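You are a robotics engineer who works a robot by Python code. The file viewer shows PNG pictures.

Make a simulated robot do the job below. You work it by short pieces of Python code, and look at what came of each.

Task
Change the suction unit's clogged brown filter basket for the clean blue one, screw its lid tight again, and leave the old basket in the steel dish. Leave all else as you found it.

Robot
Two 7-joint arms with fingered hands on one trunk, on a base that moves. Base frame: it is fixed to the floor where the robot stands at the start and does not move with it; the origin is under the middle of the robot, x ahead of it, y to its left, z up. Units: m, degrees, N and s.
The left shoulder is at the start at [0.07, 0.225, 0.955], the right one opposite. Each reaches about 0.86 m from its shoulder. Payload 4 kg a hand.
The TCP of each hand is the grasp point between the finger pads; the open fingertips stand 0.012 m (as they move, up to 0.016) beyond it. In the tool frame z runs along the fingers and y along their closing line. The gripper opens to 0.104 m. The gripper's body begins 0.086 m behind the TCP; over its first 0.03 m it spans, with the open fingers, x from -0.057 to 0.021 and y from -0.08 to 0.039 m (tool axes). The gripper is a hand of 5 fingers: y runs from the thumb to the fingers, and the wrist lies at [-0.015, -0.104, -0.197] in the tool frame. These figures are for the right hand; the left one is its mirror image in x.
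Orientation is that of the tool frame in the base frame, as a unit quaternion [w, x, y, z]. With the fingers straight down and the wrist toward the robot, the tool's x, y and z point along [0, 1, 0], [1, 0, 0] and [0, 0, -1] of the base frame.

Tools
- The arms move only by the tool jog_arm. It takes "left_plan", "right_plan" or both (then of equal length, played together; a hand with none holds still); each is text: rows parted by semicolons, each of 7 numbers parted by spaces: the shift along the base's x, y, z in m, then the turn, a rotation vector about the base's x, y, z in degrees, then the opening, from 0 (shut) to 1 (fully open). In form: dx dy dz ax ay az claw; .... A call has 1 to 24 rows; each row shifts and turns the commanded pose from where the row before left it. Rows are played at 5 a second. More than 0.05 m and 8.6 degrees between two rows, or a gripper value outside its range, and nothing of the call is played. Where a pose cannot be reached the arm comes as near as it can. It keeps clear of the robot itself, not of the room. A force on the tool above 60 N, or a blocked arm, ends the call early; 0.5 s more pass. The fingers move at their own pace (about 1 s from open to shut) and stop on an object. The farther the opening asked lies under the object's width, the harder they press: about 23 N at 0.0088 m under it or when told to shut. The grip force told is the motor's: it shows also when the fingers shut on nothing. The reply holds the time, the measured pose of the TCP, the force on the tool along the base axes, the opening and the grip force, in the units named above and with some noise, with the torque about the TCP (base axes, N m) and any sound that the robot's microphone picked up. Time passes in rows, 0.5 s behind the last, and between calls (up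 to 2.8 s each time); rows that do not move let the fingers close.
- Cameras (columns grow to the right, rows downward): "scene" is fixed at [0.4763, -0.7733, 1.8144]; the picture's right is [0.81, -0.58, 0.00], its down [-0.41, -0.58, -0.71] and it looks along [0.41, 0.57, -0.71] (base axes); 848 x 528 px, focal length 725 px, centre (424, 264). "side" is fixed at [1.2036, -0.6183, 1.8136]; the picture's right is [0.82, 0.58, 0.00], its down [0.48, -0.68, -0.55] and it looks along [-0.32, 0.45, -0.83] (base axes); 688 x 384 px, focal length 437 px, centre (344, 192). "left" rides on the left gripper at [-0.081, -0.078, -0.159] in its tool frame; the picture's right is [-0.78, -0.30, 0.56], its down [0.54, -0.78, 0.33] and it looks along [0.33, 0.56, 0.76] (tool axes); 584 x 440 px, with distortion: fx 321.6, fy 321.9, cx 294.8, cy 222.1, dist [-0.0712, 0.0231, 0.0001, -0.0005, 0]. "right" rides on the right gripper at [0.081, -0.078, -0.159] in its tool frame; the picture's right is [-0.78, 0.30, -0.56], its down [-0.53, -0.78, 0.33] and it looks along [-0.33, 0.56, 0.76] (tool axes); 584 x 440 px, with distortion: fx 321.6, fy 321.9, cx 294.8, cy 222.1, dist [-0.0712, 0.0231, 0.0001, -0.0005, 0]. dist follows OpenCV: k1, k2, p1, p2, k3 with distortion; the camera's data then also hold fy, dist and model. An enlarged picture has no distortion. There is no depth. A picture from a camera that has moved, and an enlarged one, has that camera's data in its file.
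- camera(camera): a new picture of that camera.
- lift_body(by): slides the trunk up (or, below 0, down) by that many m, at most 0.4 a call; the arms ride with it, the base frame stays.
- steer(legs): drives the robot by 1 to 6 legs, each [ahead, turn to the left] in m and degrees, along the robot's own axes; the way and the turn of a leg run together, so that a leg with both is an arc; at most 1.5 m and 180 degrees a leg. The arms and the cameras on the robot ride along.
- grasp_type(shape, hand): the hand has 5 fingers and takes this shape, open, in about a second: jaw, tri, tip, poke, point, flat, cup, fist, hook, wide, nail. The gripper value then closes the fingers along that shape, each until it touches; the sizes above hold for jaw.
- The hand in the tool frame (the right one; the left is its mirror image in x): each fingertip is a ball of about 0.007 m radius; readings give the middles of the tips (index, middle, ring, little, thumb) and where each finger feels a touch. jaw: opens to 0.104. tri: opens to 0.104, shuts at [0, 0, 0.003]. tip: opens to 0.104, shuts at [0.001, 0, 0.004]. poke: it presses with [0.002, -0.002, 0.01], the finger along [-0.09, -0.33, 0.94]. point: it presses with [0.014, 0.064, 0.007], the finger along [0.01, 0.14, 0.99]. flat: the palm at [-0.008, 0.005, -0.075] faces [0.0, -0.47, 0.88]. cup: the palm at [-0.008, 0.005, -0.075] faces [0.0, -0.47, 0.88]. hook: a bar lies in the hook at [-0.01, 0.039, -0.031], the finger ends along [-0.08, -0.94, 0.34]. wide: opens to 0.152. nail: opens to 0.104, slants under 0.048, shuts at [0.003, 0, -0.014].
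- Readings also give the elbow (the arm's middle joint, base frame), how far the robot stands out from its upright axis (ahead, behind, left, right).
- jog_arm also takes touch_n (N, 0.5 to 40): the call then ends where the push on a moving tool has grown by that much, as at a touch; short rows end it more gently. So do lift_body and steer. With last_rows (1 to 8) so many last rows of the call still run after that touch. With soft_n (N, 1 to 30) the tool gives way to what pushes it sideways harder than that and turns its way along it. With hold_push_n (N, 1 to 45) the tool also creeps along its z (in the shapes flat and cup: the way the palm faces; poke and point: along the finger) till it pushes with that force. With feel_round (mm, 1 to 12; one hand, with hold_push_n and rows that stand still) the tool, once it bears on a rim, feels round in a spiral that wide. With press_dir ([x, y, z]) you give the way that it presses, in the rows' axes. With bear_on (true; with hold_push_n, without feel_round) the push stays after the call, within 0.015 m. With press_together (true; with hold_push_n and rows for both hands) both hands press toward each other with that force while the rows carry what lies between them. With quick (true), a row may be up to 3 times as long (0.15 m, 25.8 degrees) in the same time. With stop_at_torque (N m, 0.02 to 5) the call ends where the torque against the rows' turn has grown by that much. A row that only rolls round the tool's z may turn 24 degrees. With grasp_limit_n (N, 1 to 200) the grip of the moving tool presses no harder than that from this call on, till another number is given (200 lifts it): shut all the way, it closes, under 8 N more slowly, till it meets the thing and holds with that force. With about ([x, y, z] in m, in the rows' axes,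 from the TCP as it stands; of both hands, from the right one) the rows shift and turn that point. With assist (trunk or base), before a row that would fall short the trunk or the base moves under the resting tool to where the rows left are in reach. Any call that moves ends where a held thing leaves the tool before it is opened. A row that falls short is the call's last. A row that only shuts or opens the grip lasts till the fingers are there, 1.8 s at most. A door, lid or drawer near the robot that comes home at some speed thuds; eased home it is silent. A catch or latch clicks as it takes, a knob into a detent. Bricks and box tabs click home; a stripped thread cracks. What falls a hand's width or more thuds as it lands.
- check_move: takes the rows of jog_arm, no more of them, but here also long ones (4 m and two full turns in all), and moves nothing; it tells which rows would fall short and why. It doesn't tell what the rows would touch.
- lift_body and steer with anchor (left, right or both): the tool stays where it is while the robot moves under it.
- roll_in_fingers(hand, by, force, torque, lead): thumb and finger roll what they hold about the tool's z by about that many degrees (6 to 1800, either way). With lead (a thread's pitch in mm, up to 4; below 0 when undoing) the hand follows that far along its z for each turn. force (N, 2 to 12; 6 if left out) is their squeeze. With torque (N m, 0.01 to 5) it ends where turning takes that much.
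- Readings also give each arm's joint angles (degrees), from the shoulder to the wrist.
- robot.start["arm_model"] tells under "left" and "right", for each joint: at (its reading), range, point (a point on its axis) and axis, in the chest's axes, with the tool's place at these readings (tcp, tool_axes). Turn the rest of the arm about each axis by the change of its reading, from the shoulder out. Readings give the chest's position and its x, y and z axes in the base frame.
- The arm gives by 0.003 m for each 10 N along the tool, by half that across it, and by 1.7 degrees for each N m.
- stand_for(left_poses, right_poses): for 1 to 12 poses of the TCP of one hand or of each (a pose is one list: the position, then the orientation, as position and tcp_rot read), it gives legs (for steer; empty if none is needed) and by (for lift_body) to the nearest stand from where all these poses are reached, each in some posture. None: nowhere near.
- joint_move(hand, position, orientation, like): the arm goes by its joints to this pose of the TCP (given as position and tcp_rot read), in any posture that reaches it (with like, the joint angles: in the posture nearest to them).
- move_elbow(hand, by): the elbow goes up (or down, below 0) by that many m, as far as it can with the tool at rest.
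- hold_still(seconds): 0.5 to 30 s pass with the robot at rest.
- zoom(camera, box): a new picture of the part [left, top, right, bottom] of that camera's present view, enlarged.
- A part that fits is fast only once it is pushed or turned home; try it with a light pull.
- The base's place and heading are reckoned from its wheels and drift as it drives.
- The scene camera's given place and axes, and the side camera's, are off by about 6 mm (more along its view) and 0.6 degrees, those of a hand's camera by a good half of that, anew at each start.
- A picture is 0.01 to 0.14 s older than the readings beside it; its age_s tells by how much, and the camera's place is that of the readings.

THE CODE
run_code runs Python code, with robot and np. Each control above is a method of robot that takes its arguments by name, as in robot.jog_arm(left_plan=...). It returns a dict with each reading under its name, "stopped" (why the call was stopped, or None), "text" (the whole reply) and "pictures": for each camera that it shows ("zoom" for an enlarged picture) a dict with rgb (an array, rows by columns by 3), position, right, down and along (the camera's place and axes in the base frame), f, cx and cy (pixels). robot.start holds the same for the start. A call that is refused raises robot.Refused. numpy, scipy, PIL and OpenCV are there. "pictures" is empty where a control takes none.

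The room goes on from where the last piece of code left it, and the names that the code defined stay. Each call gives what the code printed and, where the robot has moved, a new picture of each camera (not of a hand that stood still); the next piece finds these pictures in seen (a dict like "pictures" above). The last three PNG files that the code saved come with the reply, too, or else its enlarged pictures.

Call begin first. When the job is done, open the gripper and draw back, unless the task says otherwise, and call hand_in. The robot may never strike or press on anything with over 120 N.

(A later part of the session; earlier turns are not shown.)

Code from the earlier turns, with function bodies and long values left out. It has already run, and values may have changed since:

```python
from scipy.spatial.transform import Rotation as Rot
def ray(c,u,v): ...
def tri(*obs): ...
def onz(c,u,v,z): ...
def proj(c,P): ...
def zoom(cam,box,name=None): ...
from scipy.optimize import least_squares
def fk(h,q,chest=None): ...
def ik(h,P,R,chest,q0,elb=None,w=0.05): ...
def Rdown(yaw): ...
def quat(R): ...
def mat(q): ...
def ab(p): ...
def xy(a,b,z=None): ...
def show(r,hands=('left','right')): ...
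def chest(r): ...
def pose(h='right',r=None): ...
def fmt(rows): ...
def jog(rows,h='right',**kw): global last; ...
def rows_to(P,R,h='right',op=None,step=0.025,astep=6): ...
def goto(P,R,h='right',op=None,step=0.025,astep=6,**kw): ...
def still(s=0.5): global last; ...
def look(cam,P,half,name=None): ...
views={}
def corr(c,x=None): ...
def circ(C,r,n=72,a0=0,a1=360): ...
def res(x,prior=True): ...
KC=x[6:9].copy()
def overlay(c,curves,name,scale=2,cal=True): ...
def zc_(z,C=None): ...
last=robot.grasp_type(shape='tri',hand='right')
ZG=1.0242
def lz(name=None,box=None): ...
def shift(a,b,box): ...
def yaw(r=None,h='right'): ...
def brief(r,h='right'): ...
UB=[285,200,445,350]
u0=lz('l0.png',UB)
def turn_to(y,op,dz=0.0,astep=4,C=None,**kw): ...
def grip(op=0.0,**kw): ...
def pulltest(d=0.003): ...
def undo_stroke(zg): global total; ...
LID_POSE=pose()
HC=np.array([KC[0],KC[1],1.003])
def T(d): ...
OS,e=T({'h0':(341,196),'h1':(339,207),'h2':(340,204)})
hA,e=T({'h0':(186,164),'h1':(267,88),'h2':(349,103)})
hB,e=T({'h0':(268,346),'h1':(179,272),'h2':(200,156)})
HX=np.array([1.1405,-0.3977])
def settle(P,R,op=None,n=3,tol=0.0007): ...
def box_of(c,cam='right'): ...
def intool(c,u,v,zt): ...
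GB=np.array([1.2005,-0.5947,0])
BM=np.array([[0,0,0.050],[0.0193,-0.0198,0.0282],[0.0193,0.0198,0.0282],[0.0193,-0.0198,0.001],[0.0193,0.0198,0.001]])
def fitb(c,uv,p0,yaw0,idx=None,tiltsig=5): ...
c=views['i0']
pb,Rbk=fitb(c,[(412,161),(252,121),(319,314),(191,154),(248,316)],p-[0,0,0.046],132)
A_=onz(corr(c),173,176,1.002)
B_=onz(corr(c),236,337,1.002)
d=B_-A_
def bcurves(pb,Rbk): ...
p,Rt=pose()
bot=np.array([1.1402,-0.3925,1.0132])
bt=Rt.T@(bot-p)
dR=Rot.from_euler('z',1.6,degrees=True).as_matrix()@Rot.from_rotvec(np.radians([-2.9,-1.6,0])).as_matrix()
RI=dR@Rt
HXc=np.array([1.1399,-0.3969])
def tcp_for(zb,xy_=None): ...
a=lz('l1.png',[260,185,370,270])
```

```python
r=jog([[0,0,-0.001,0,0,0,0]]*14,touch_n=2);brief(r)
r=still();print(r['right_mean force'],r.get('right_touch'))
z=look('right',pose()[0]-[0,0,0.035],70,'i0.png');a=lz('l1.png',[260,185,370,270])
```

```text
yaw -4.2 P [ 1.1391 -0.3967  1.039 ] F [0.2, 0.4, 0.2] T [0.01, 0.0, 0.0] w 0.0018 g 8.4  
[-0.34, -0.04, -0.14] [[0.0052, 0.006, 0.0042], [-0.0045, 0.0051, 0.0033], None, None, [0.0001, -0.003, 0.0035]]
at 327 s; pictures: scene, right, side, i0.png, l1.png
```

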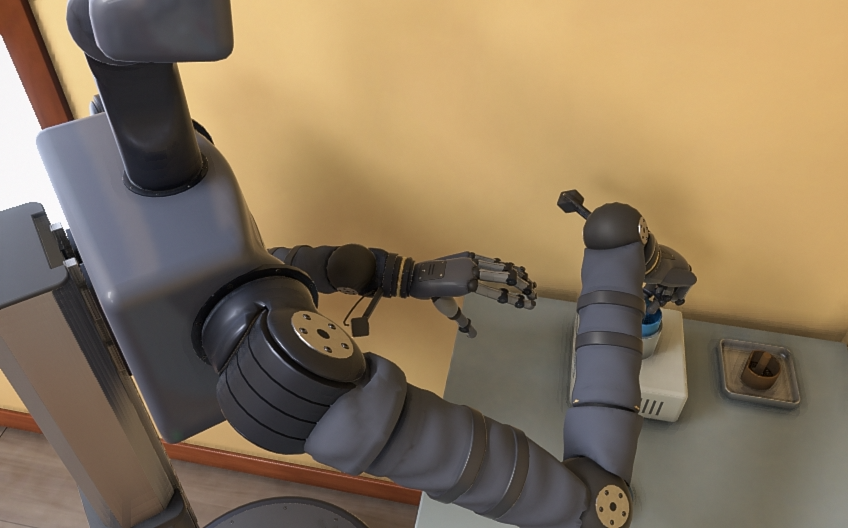

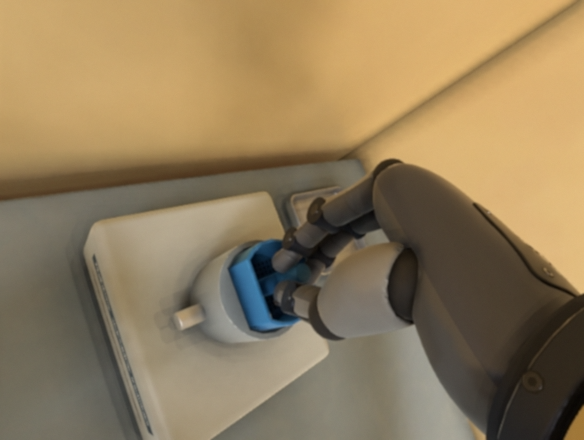

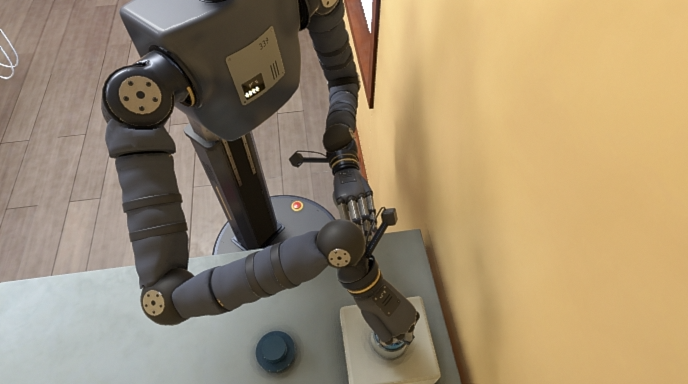

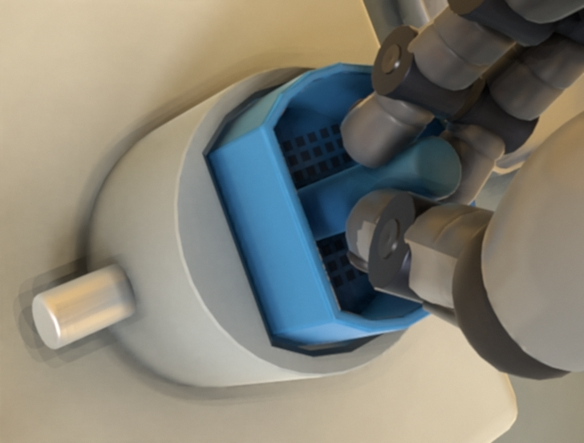

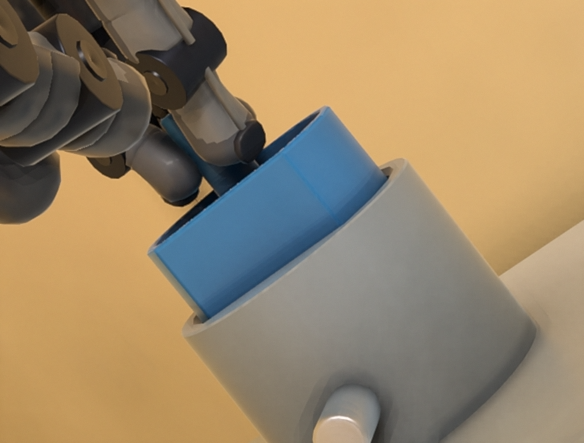

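```python
r=jog([[0,0,-0.0015,0,0,0,0]]*22,touch_n=2.5);brief(r)
r=still();print(r['right_mean force'],r.get('right_touch'))
z=look('right',pose()[0]-[0,0,0.015],70,'i0.png');a=lz('l1.png')
```

```text
yaw -4.2 P [ 1.1386 -0.3975  1.0127] F [-0.4, -0.8, 0.2] T [0.02, -0.02, -0.03] w 0.002 g 10.7 stopped in row 22 (right hand): the force on the tool changed by as much as was asked; the commanded pose now lies on the row's line, as far along as the tool got 
[-0.31, -0.07, 0.5] [[0.0045, 0.0053, 0.0036], [-0.0044, 0.0049, 0.005], None, None, [0.0012, -0.004, 0.0036]]
at 332 s; pictures: scene, right, side, i0.png, l1.png
```

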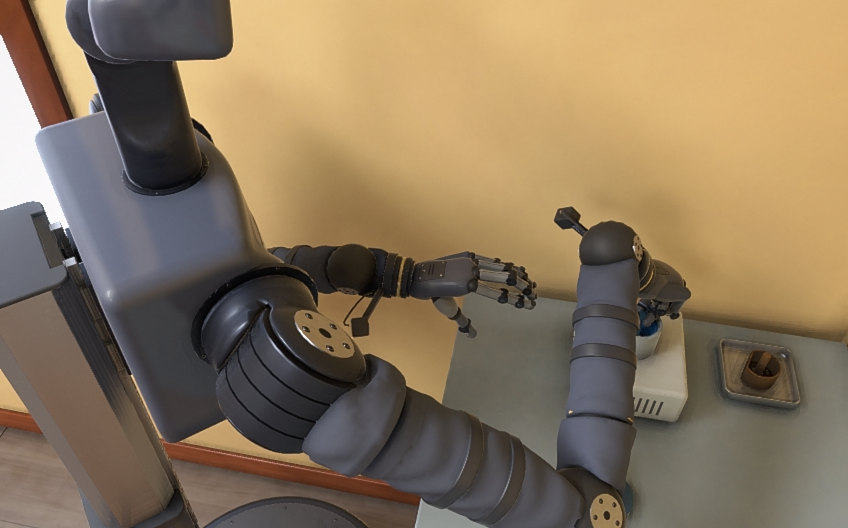

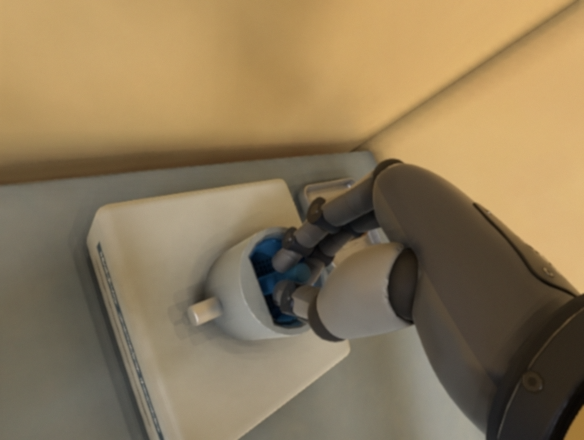

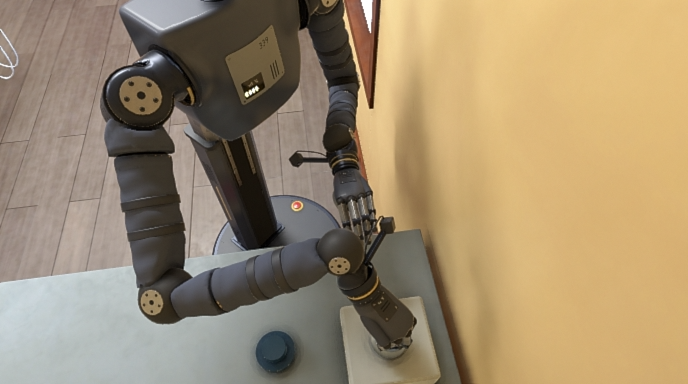

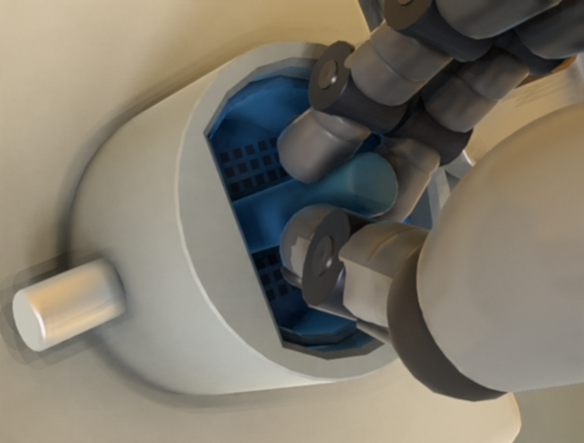

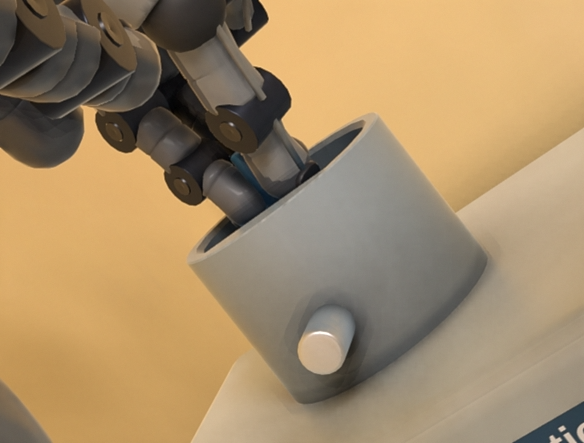

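```python
r=jog([[0,0,0,0,0,0,0.10],[0,0,0,0,0,0,0.17],[0,0,0,0,0,0,0.17],[0,0,0,0,0,0,0.17]]);brief(r);print(r.get('right_touch'))
r=jog([[0,0,0.003,0,0,0,0.17]]*8,touch_n=3);brief(r)
r=goto([HX[0],HX[1],1.06],Rdown(0),op=0.7)
r=goto([KC[0]+0.04,KC[1],1.075],Rdown(40));still()
views['n1']=look('right',HC,70,'n1.png');a=lz('l1.png')
cur=[circ(OS,0.006),circ(zc_(OS[2]-0.022,OS),0.0275),np.linspace(hA,hB,20)]
overlay(views['n1'],cur,'o1.png')
```

```text
yaw -4.3 P [ 1.1389 -0.3974  1.0124] F [0.5, 0.8, 0.4] T [0.0, 0.02, -0.01] w 0.0168 g 0.1  
None
yaw -4.2 P [ 1.1368 -0.3981  1.035 ] F [0.7, 0.0, -0.8] T [-0.01, 0.01, -0.01] w 0.0168 g 0.0
at 339 s; pictures: scene, right, side, n1.png, l1.png, o1.png
```

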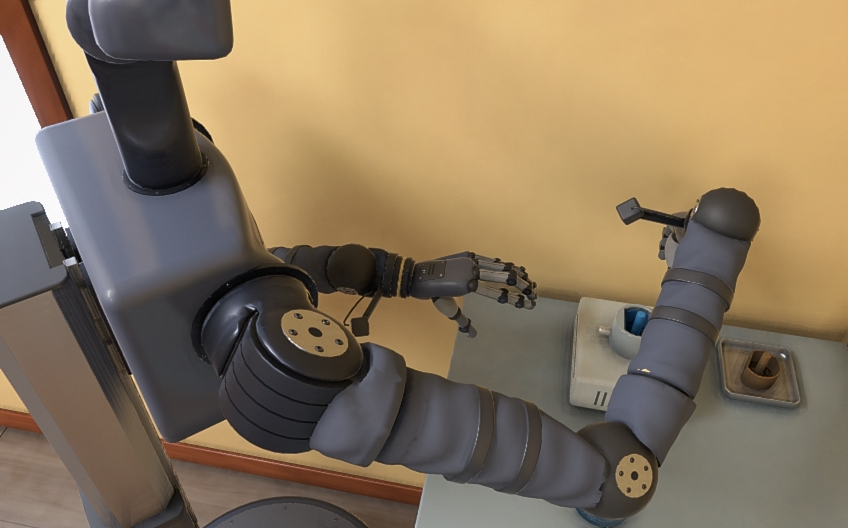

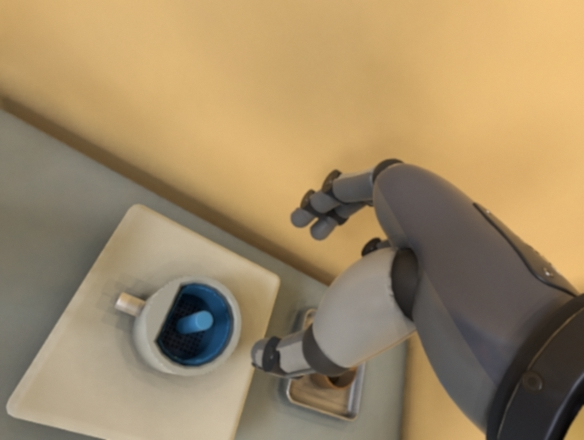

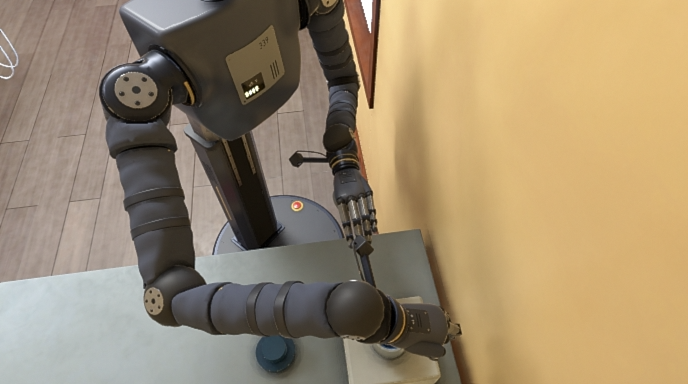

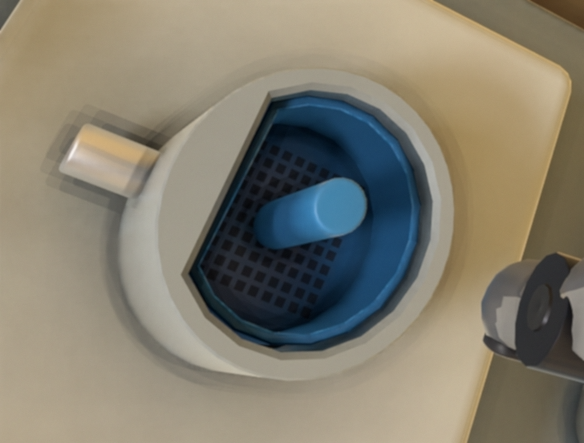

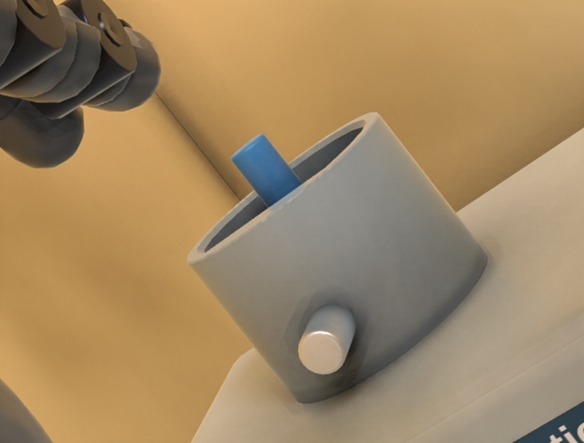

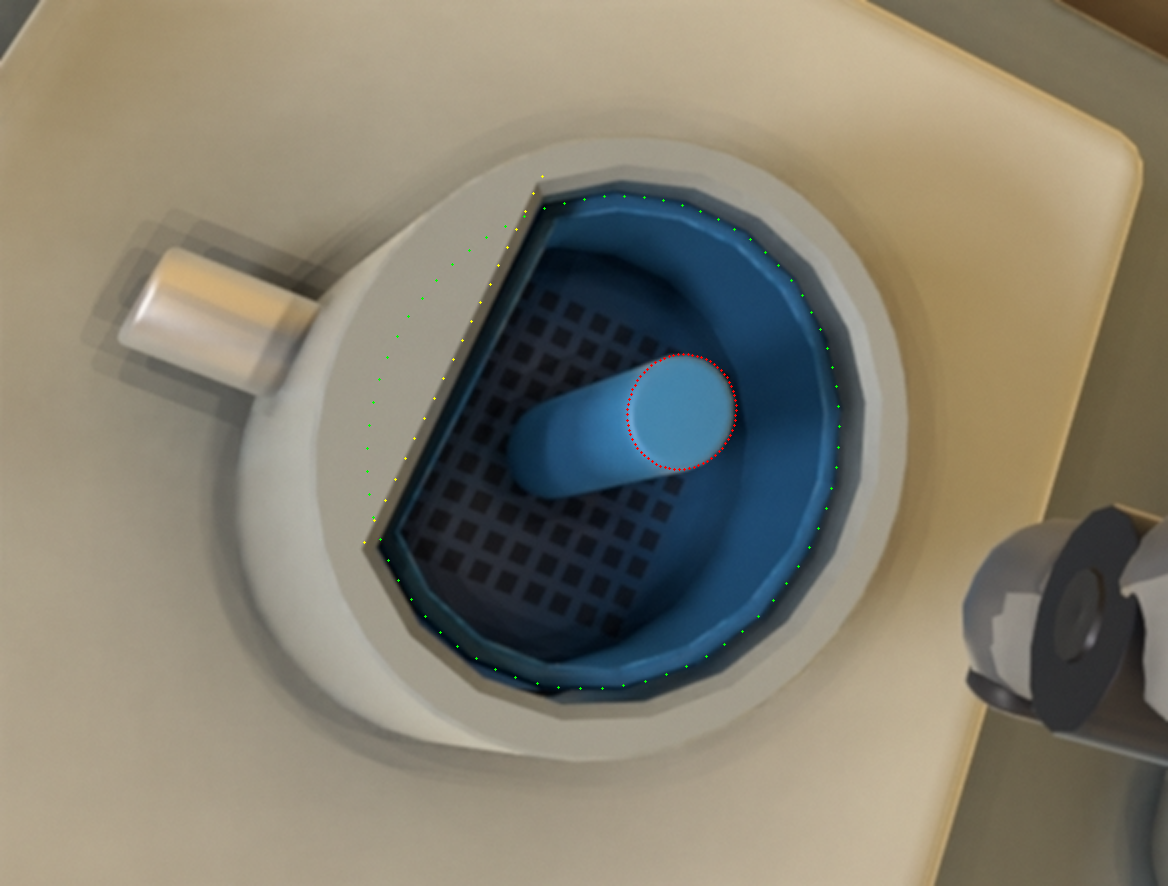

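```python
LPp=LID_POSE[0].copy()
r=goto([HX[0]-0.02,HX[1]-0.02,1.08],Rdown(45),op=0.66)
r=goto([LPp[0],LPp[1],1.06],Rdown(54),step=0.02)
r=goto([LPp[0],LPp[1],0.95],Rdown(54),step=0.02);r=settle(np.r_[LPp[:2],0.945],Rdown(54));still();brief(last)
views['lid2']=look('right',LPp,80,'r0.png')
overlay(views['lid2'],[circ(np.r_[LPp[:2],0.9177],0.024),circ(np.r_[LPp[:2],0.8957],0.0395)],'o1.png')
```

```text
yaw 54.0 P [ 0.9574 -0.5337  0.9439] F [-0.6, 0.6, 0.4] T [0.0, -0.02, -0.01] w 0.0712 g 0.0
at 347 s; pictures: scene, right, side, r0.png, o1.png
```

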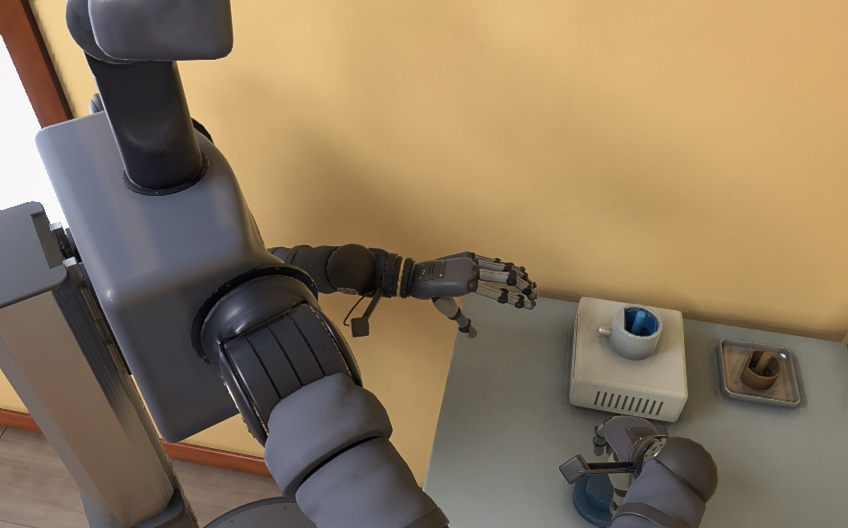

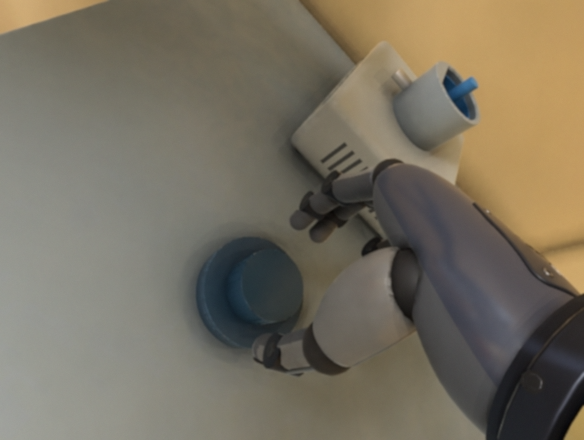

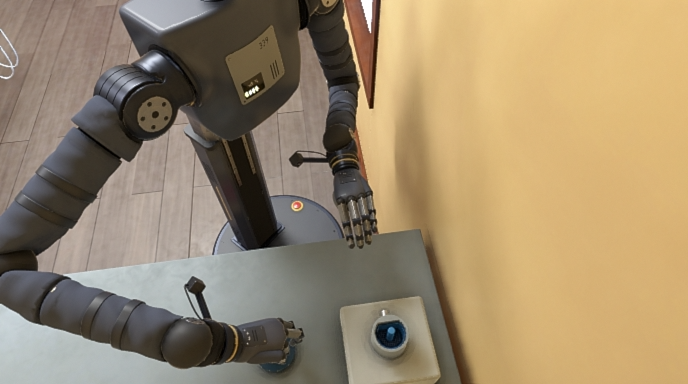

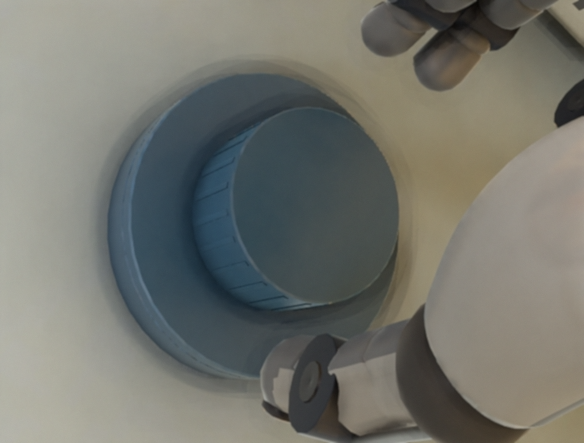

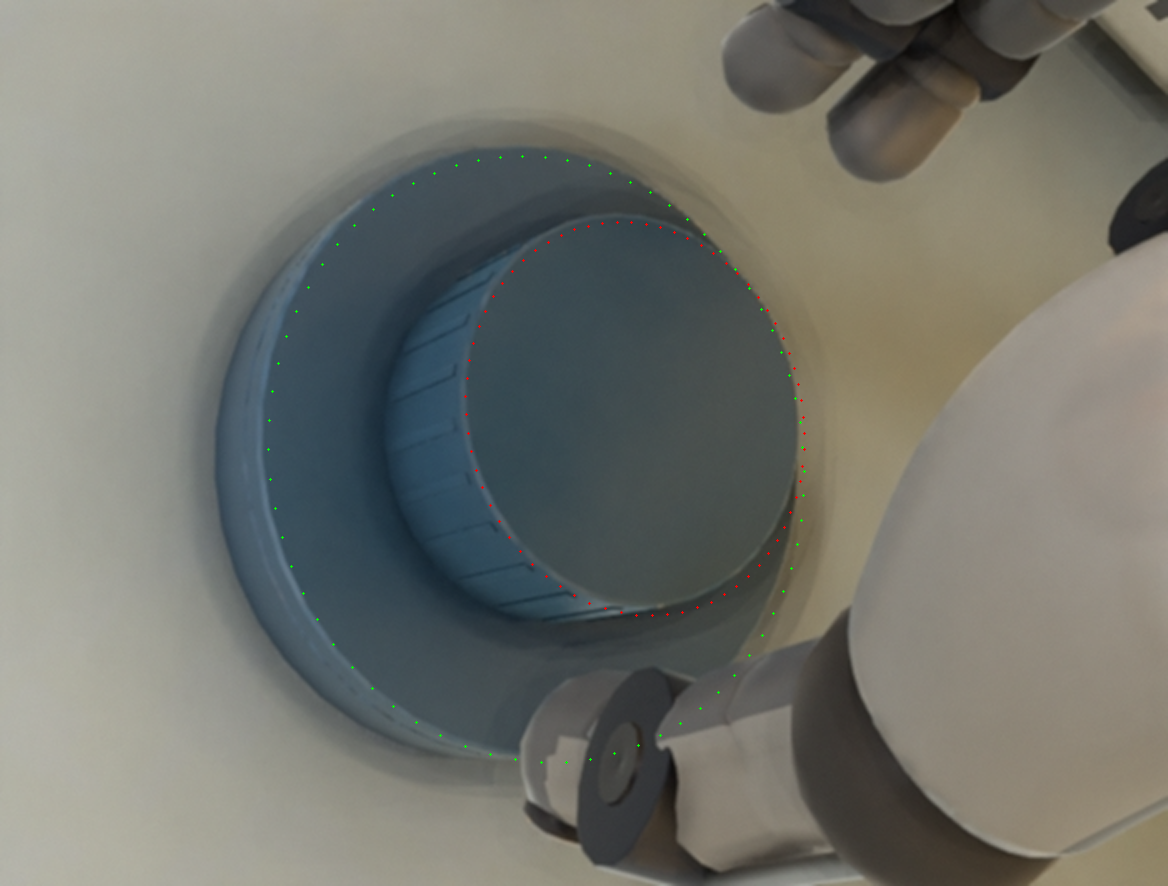

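```python
LG=np.r_[LPp[0]-0.0004,LPp[1]+0.0005,0.9112]
r=goto(LG+[0,0,0.008],Rdown(54),step=0.005,touch_n=2.5);r=settle(LG,Rdown(54),n=2);brief(last);print(last.get('right_touch'))
r=jog([[0,0,0,0,0,0,0.52]]*2)
r=grip(grasp_limit_n=200);brief(r);print(r['right_fingertips'],r.get('right_touch'))
views['lidg']=look('right',pose()[0]-[0,0,0.01],85)
r=jog([[0,0,0.005,0,0,0,0]]*5);r=goto([LG[0],LG[1],1.085],Rdown(60),step=0.02)
r=goto([HX[0],HX[1],1.085],Rdown(80),step=0.02)
r=goto([1.1398,-0.3972,1.058],Rdown(80),step=0.005,touch_n=2.5);r=settle(np.array([1.1398,-0.3972,1.056]),Rdown(80),n=2);still();show(last,['right'])
views['lid3']=look('right',pose()[0]-[0,0,0.025],95,'r0.png');a=lz('l1.png',[240,170,380,290])
```

```text
yaw 54.6 P [ 0.9562 -0.5333  0.9126] F [0.1, -0.4, 0.2] T [0.02, -0.04, 0.03] w 0.0712 g 0.0  
None
yaw 54.6 P [ 0.9562 -0.5334  0.9126] F [0.4, -0.9, -0.5] T [-0.02, 0.01, 0.02] w 0.0383 g 22.7  
[[0.009, 0.0268, 0.0037], [-0.0101, 0.0274, 0.0038], [-0.0257, -0.0061, -0.0645], [-0.0363, -0.0087, -0.068], [-0.0002, -0.0281, 0.0024]] [[0.0077, 0.0225, 0.0037], [-0.0086, 0.0227, 0.0038], None, None, [-0.0007, -0.0227, 0.0025]]
t 362.2 stopped: None | base [0.551, -0.1642, -3.5] chest z 1.285
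right P [ 1.1388 -0.3975  1.0557] yaw 80.0 z [ 0.004 -0.002 -1.   ] F [-0.9, 0.0, -0.5] T [0.01, 0.0, -0.05] w 0.0379 g 23.8
    q [59.8, 32.4, -39.0, 72.7, 85.6, -91.0, -55.8] elbow ab [ 0.2104 -0.4789  1.1545]
    left_mean force : [0.34, -0.36, -0.03]
    right_mean force : [-0.09, -0.01, -0.43]
    right_touch : [[0.0075, 0.0228, 0.004], [-0.007, 0.0242, 0.0039], None, None, [0.0001, -0.0229, 0.0031]]
    stops so far : 1
at 362 s; pictures: scene, right, side, r0.png, l1.png
```

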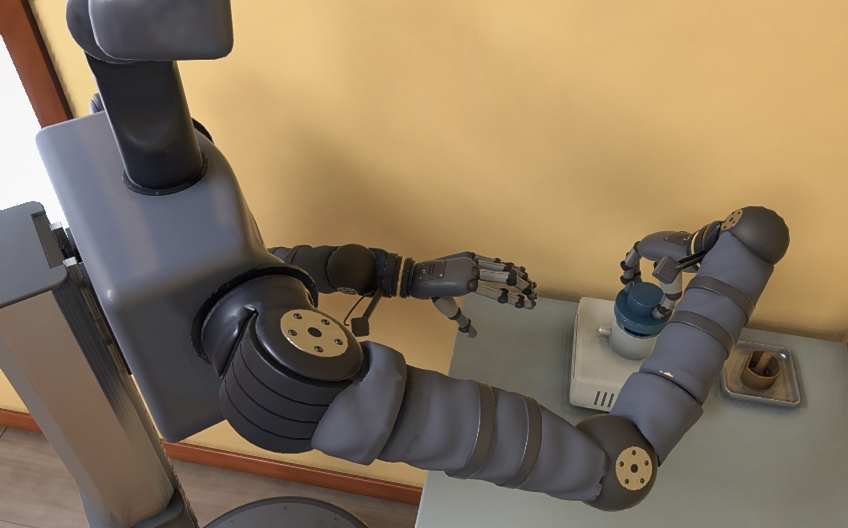

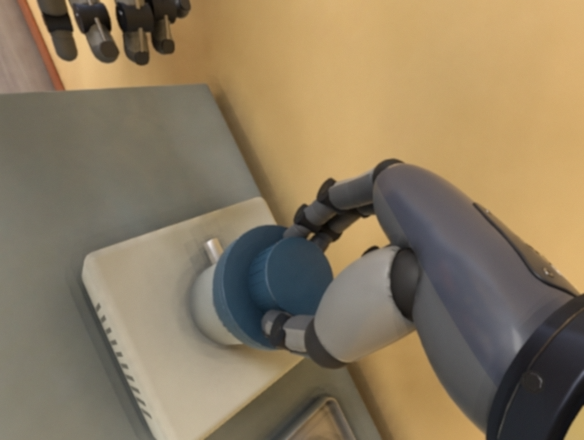

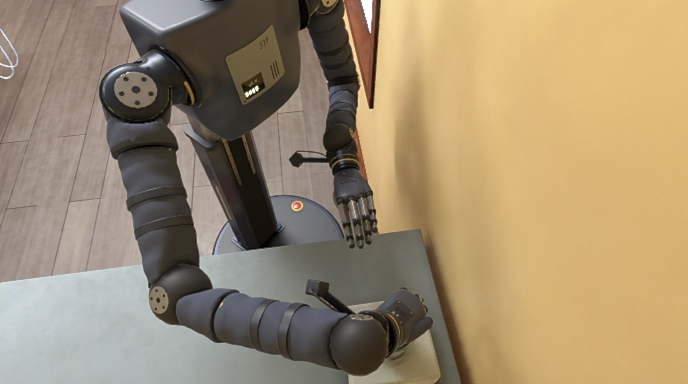

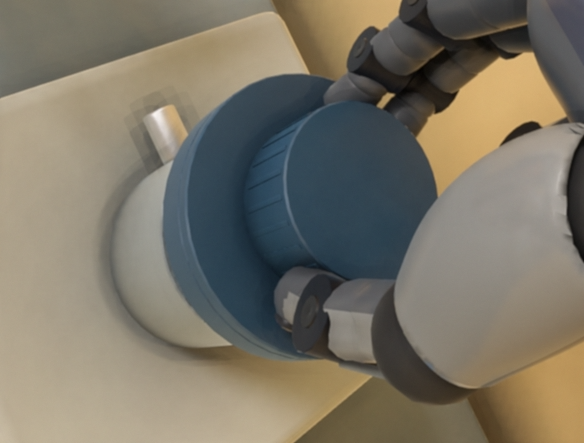

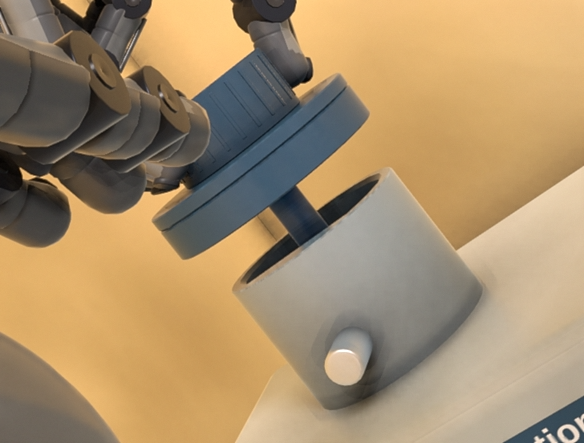

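```python
r=jog([[0.00003,0,-0.0015,0,0,0,0]]*21,touch_n=4);brief(r)
r=still();print(r['right_mean force'],r.get('right_touch'))
z=look('right',pose()[0]-[0,0,0.025],95,'r0.png');a=lz('l1.png')
```

```text
yaw 80.0 P [ 1.1388 -0.3981  1.0308] F [0.6, -1.0, 1.5] T [0.01, 0.03, 0.01] w 0.0377 g 23.0 stopped in row 20 (right hand): the force on the tool changed by as much as was asked; the commanded pose now lies on the row's line, as far along as the tool got 
[0.95, -0.7, 1.03] [[0.0069, 0.0236, 0.0036], [-0.007, 0.0233, 0.0042], None, None, [0.0003, -0.0246, 0.0033]]
at 367 s; pictures: scene, right, side, r0.png, l1.png
```

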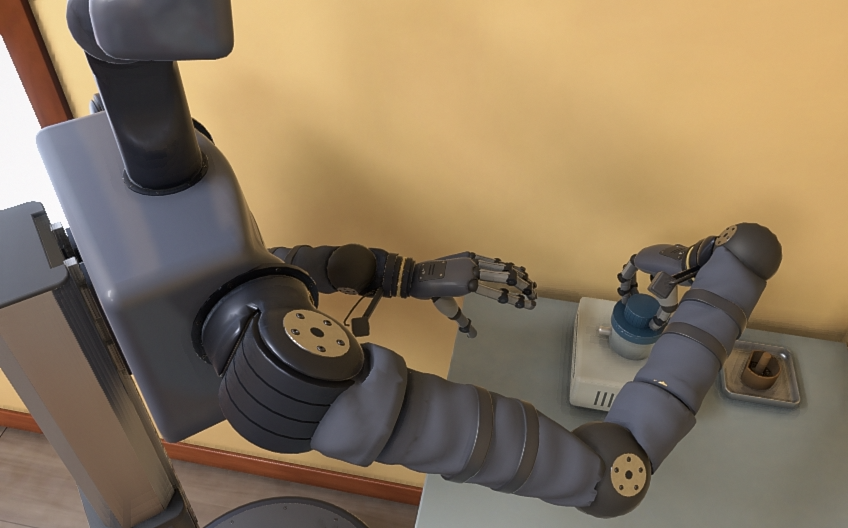

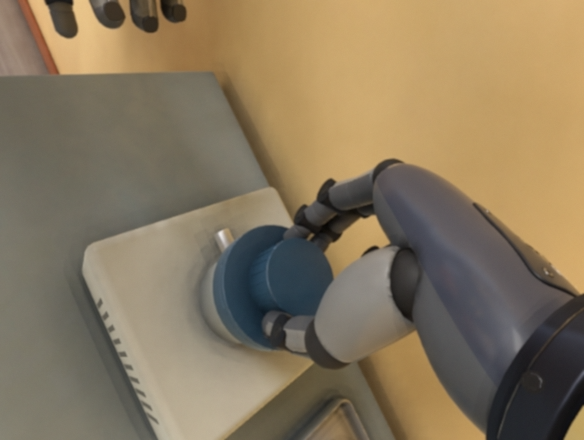

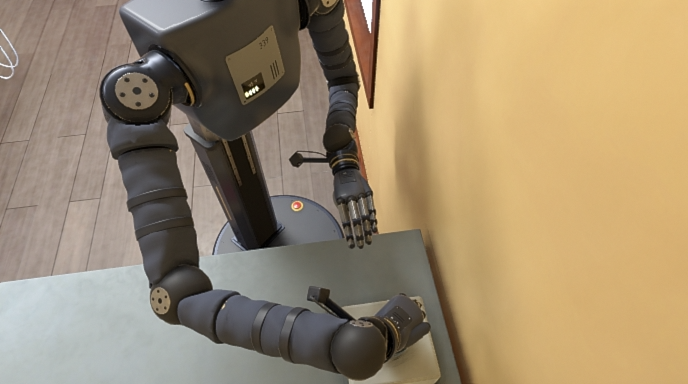

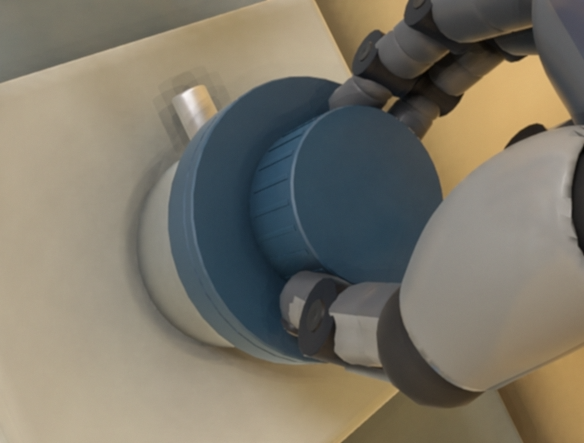

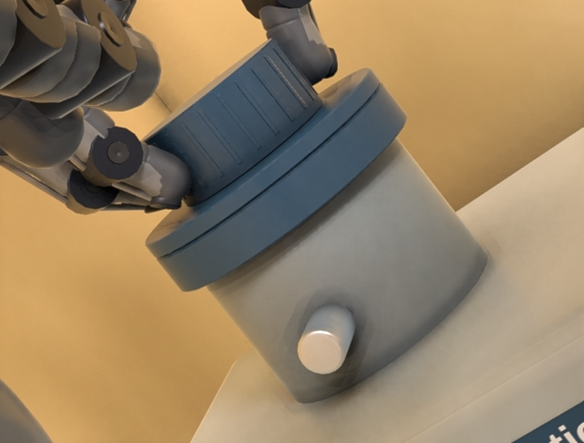

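```python
done=0
for i in range(2):
    y0=yaw();r=jog([[0,0,0,0,0,-3.75,0]]*12,hold_push_n=4,stop_at_torque=0.25);brief(r);done+=y0-yaw()
    if r['stopped']: break
a=lz('l1.png')
z0=pose()[0][2]
r=jog([[0,0,0.001,0,0,0,0]]*6,touch_n=8);st=r['stopped'];r=still();print('pull',r['right_mean force'],pose()[0][2]-z0,st)
print(done)
```

```text
yaw 35.2 P [ 1.1399 -0.3979  1.0312] F [2.9, -2.2, 4.3] T [0.03, -0.07, 0.03] w 0.0372 g 23.2  
yaw -10.1 P [ 1.1397 -0.3975  1.0309] F [2.5, -1.2, 1.8] T [-0.04, -0.02, 0.02] w 0.0377 g 22.9  
pull [1.04, -0.18, -7.29] 0.00029999999999996696 None
89.9681193488873
at 375 s; pictures: scene, right, side, l1.png
```

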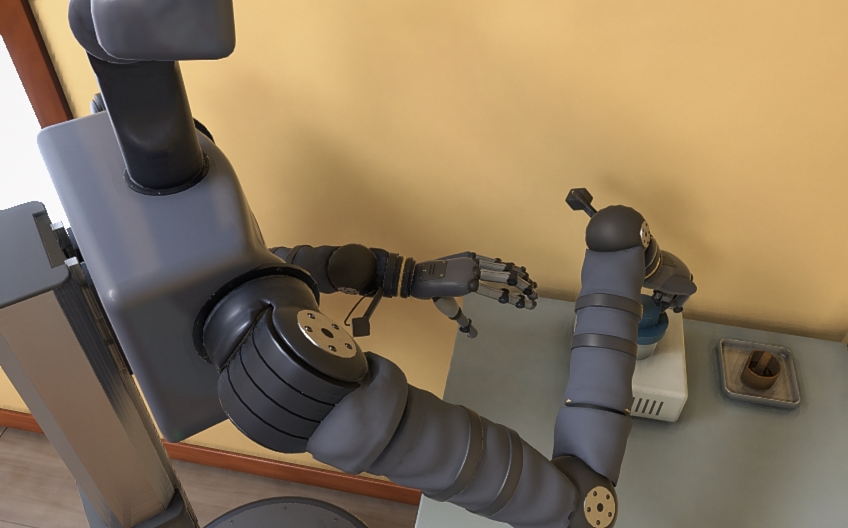

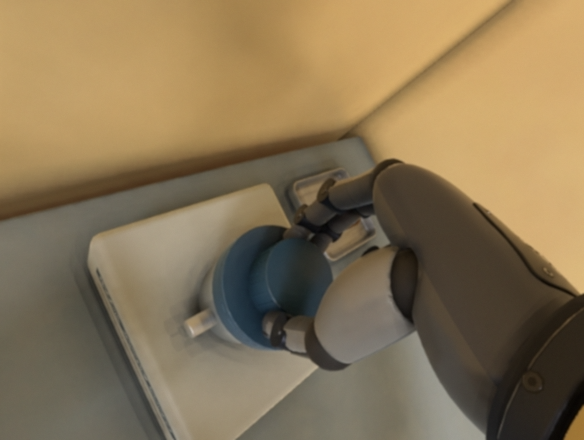

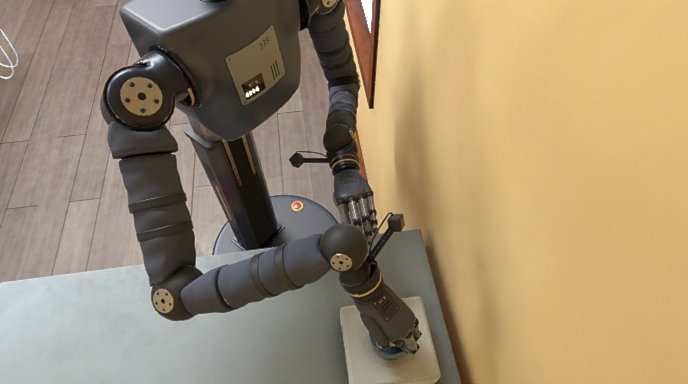

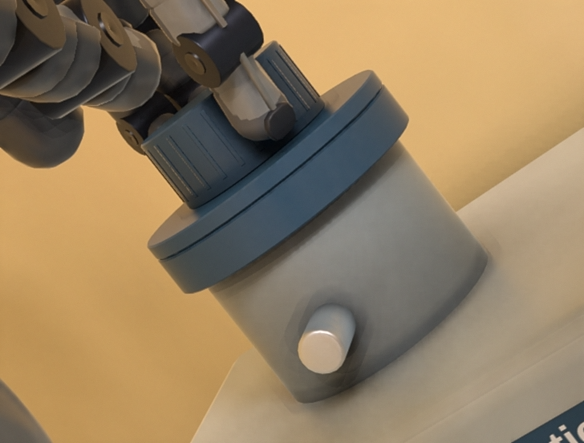

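```python
jog([[0,0,-0.001,0,0,0,0]]*4)
def screw_stroke(y0=86,y1=-8,lim=0.25):
    global done
    zg=ZG+0.0062*(1-done/730)+0.0003
    jog([[0,0,0,0,0,0,0.62]])
    C=np.array([1.1397,-0.3975])
    r=goto(np.r_[C,zg+0.0015],Rdown(y0),astep=7);r=settle(np.r_[C,zg],Rdown(y0),n=2,tol=0.001)
    r=grip();brief(r)
    ya=yaw();n=int(np.ceil((ya-y1)/4))
    r=jog([[0,0,-0.00004,0,0,(y1-ya)/n,0]]*n,stop_at_torque=lim);brief(r);done+=ya-yaw();print('done',round(done))
    return r['stopped']
for k in range(3):
    if screw_stroke(): break
a=lz('l1.png')
```

```text
yaw 86.0 P [ 1.1384 -0.3982  1.0307] F [-1.0, 1.8, -0.4] T [0.07, -0.01, 0.04] w 0.0359 g 22.6  
yaw -8.6 P [ 1.1404 -0.3978  1.0307] F [-0.1, 0.9, -0.9] T [0.02, 0.02, 0.07] w 0.0366 g 22.4  
done 185
yaw 86.1 P [ 1.1377 -0.3977  1.0279] F [-0.4, 0.0, 0.5] T [0.01, 0.03, 0.01] w 0.0371 g 23.2  
yaw -8.0 P [ 1.1398 -0.3971  1.0274] F [1.3, 1.9, -0.7] T [-0.01, -0.05, 0.06] w 0.0367 g 23.3  
done 279
yaw 86.0 P [ 1.1395 -0.3975  1.0287] F [-1.4, 1.4, -0.4] T [-0.01, -0.01, 0.03] w 0.0374 g 23.1  
yaw -8.4 P [ 1.1401 -0.3993  1.0275] F [-0.2, 2.7, -0.5] T [0.0, -0.03, 0.05] w 0.0358 g 23.1  
done 373
at 416 s; pictures: scene, right, side, l1.png
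```

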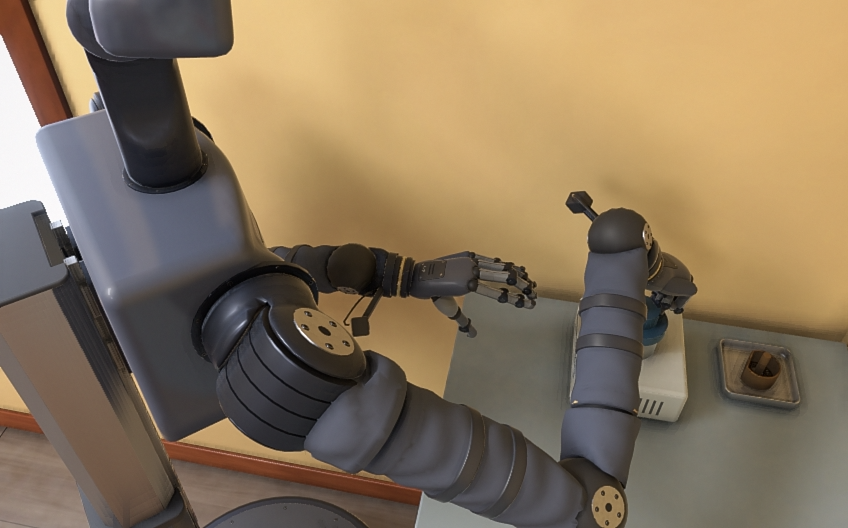

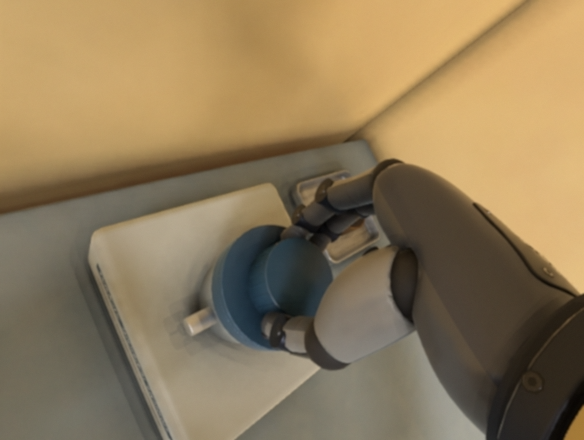

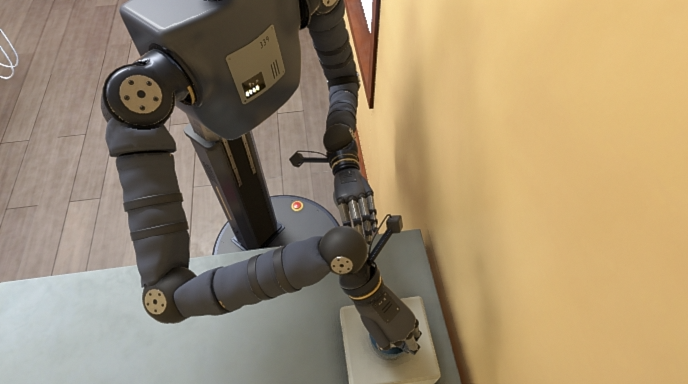

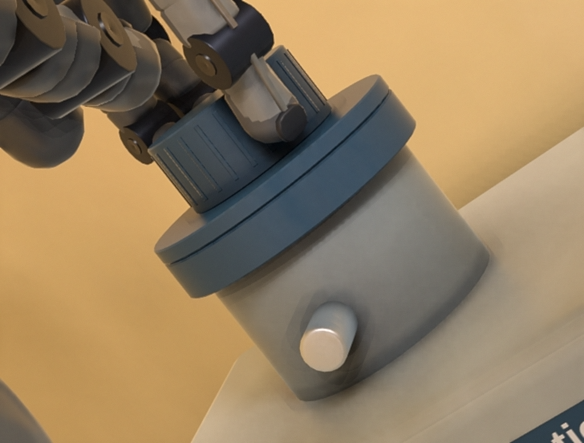

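```python
for k in range(3):
    if screw_stroke(): break
a=lz('l1.png')
```

```text
yaw 86.2 P [ 1.1401 -0.399   1.027 ] F [0.2, 2.2, 1.0] T [0.07, 0.02, 0.0] w 0.0381 g 23.2  
yaw -8.2 P [ 1.1407 -0.3984  1.0265] F [0.4, 1.4, 0.1] T [-0.02, -0.01, 0.04] w 0.0378 g 22.3  
done 468
yaw 86.0 P [ 1.1396 -0.3972  1.0266] F [-0.7, 1.4, 0.2] T [0.01, -0.02, 0.0] w 0.0377 g 23.1  
yaw -8.4 P [ 1.14   -0.3978  1.0269] F [3.0, -1.7, -0.3] T [-0.02, -0.01, 0.09] w 0.036 g 22.5  
done 562
yaw 85.8 P [ 1.1391 -0.397   1.0253] F [-0.7, 1.2, -0.3] T [0.02, 0.0, 0.03] w 0.0364 g 22.9  
yaw -8.1 P [ 1.1398 -0.3977  1.0253] F [2.4, 1.5, 0.1] T [-0.02, -0.02, 0.02] w 0.036 g 23.1  
done 656
at 456 s; pictures: scene, side, l1.png
```

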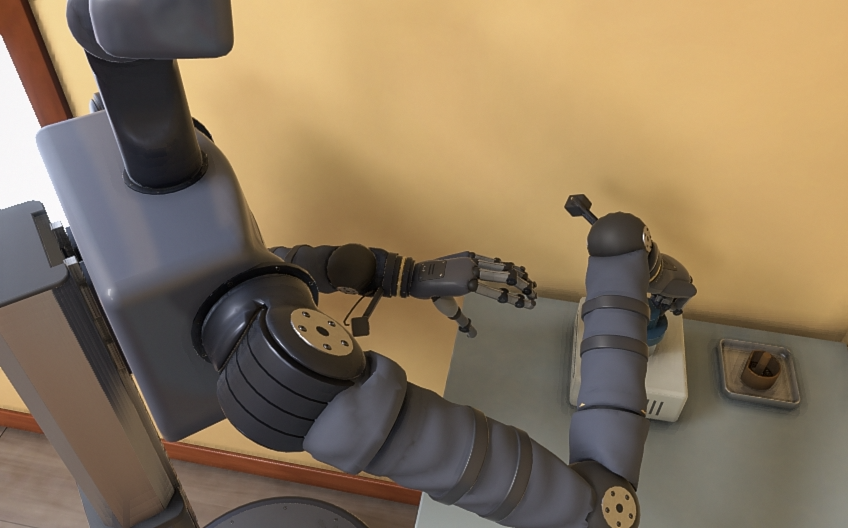

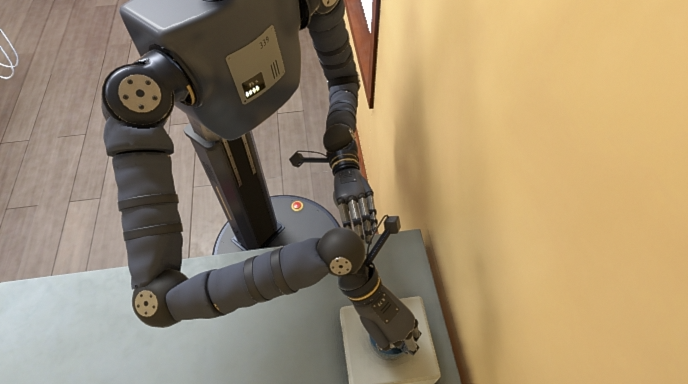

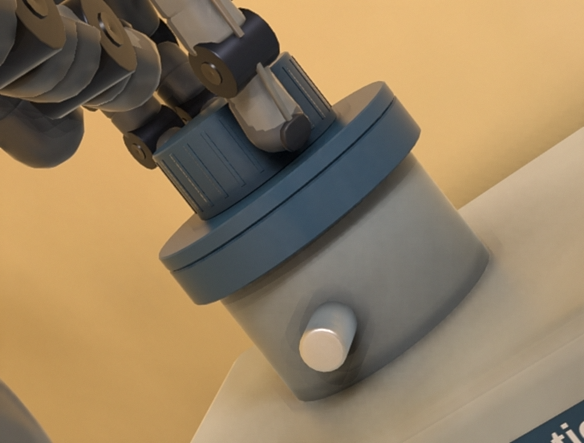

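```python
jog([[0,0,0,0,0,0,0.62]])
C=np.array([1.1397,-0.3975]);zg=ZG+0.0006
r=goto(np.r_[C,zg+0.0015],Rdown(88),astep=7);r=settle(np.r_[C,zg],Rdown(88),n=2,tol=0.001)
r=grip();brief(r);ya=yaw()
r=jog([[0,0,-0.00002,0,0,-2.5,0]]*14,stop_at_torque=0.15);brief(r)
while yaw()>-8:
    r=jog([[0,0,0,0,0,-2,0]]*2,stop_at_torque=0.3);print(round(done+ya-yaw()),end=' ');brief(r)
    if r['right_wrist_torque'][2]>0.42 or r['stopped']: break
a=lz('l1.png');u=lz(None,UB);print(shift(u0,u,[150,230,380,330]));print(r['right_touch'])
```

```text
yaw 87.9 P [ 1.1382 -0.3964  1.0244] F [-0.2, 0.3, 0.8] T [0.04, -0.01, -0.04] w 0.0361 g 22.6  
yaw 53.3 P [ 1.138  -0.396   1.0228] F [1.1, 3.1, 0.2] T [0.06, 0.0, 0.02] w 0.0361 g 22.9  
694 yaw 49.3 P [ 1.1382 -0.3959  1.0228] F [0.1, 0.2, 0.0] T [0.0, -0.01, 0.04] w 0.0361 g 23.0  
698 yaw 45.3 P [ 1.138  -0.3959  1.0228] F [0.9, 2.2, 1.2] T [0.0, 0.01, 0.1] w 0.0361 g 23.2  
702 yaw 41.6 P [ 1.1378 -0.3956  1.0228] F [1.6, 1.9, -0.2] T [-0.02, -0.09, 0.16] w 0.0359 g 23.3  
706 yaw 37.4 P [ 1.1392 -0.3961  1.0243] F [1.6, 0.6, -0.1] T [0.02, -0.01, 0.11] w 0.0363 g 23.0  
710 yaw 33.8 P [ 1.1393 -0.3961  1.0245] F [1.3, 1.9, -0.2] T [0.06, 0.0, 0.2] w 0.036 g 22.7  
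714 yaw 29.5 P [ 1.1395 -0.3962  1.0243] F [2.4, 1.5, -0.2] T [-0.01, -0.02, 0.32] w 0.0361 g 23.8  
718 yaw 25.7 P [ 1.141  -0.3953  1.0242] F [1.6, 2.9, -0.3] T [0.02, 0.0, 0.31] w 0.0361 g 22.8  
722 yaw 21.8 P [ 1.1412 -0.3951  1.0241] F [2.2, 2.7, -1.4] T [-0.01, 0.0, 0.33] w 0.0359 g 22.9  
726 yaw 18.0 P [ 1.1401 -0.3946  1.0238] F [2.6, 1.8, -0.6] T [0.01, 0.0, 0.48] w 0.0359 g 22.5  
(2, -2, 0.97)
[[0.0071, 0.021, 0.0041], [-0.0086, 0.0228, 0.0043], None, None, [-0.0001, -0.0254, 0.0036]]
at 473 s; pictures: scene, right, side, l1.png
```

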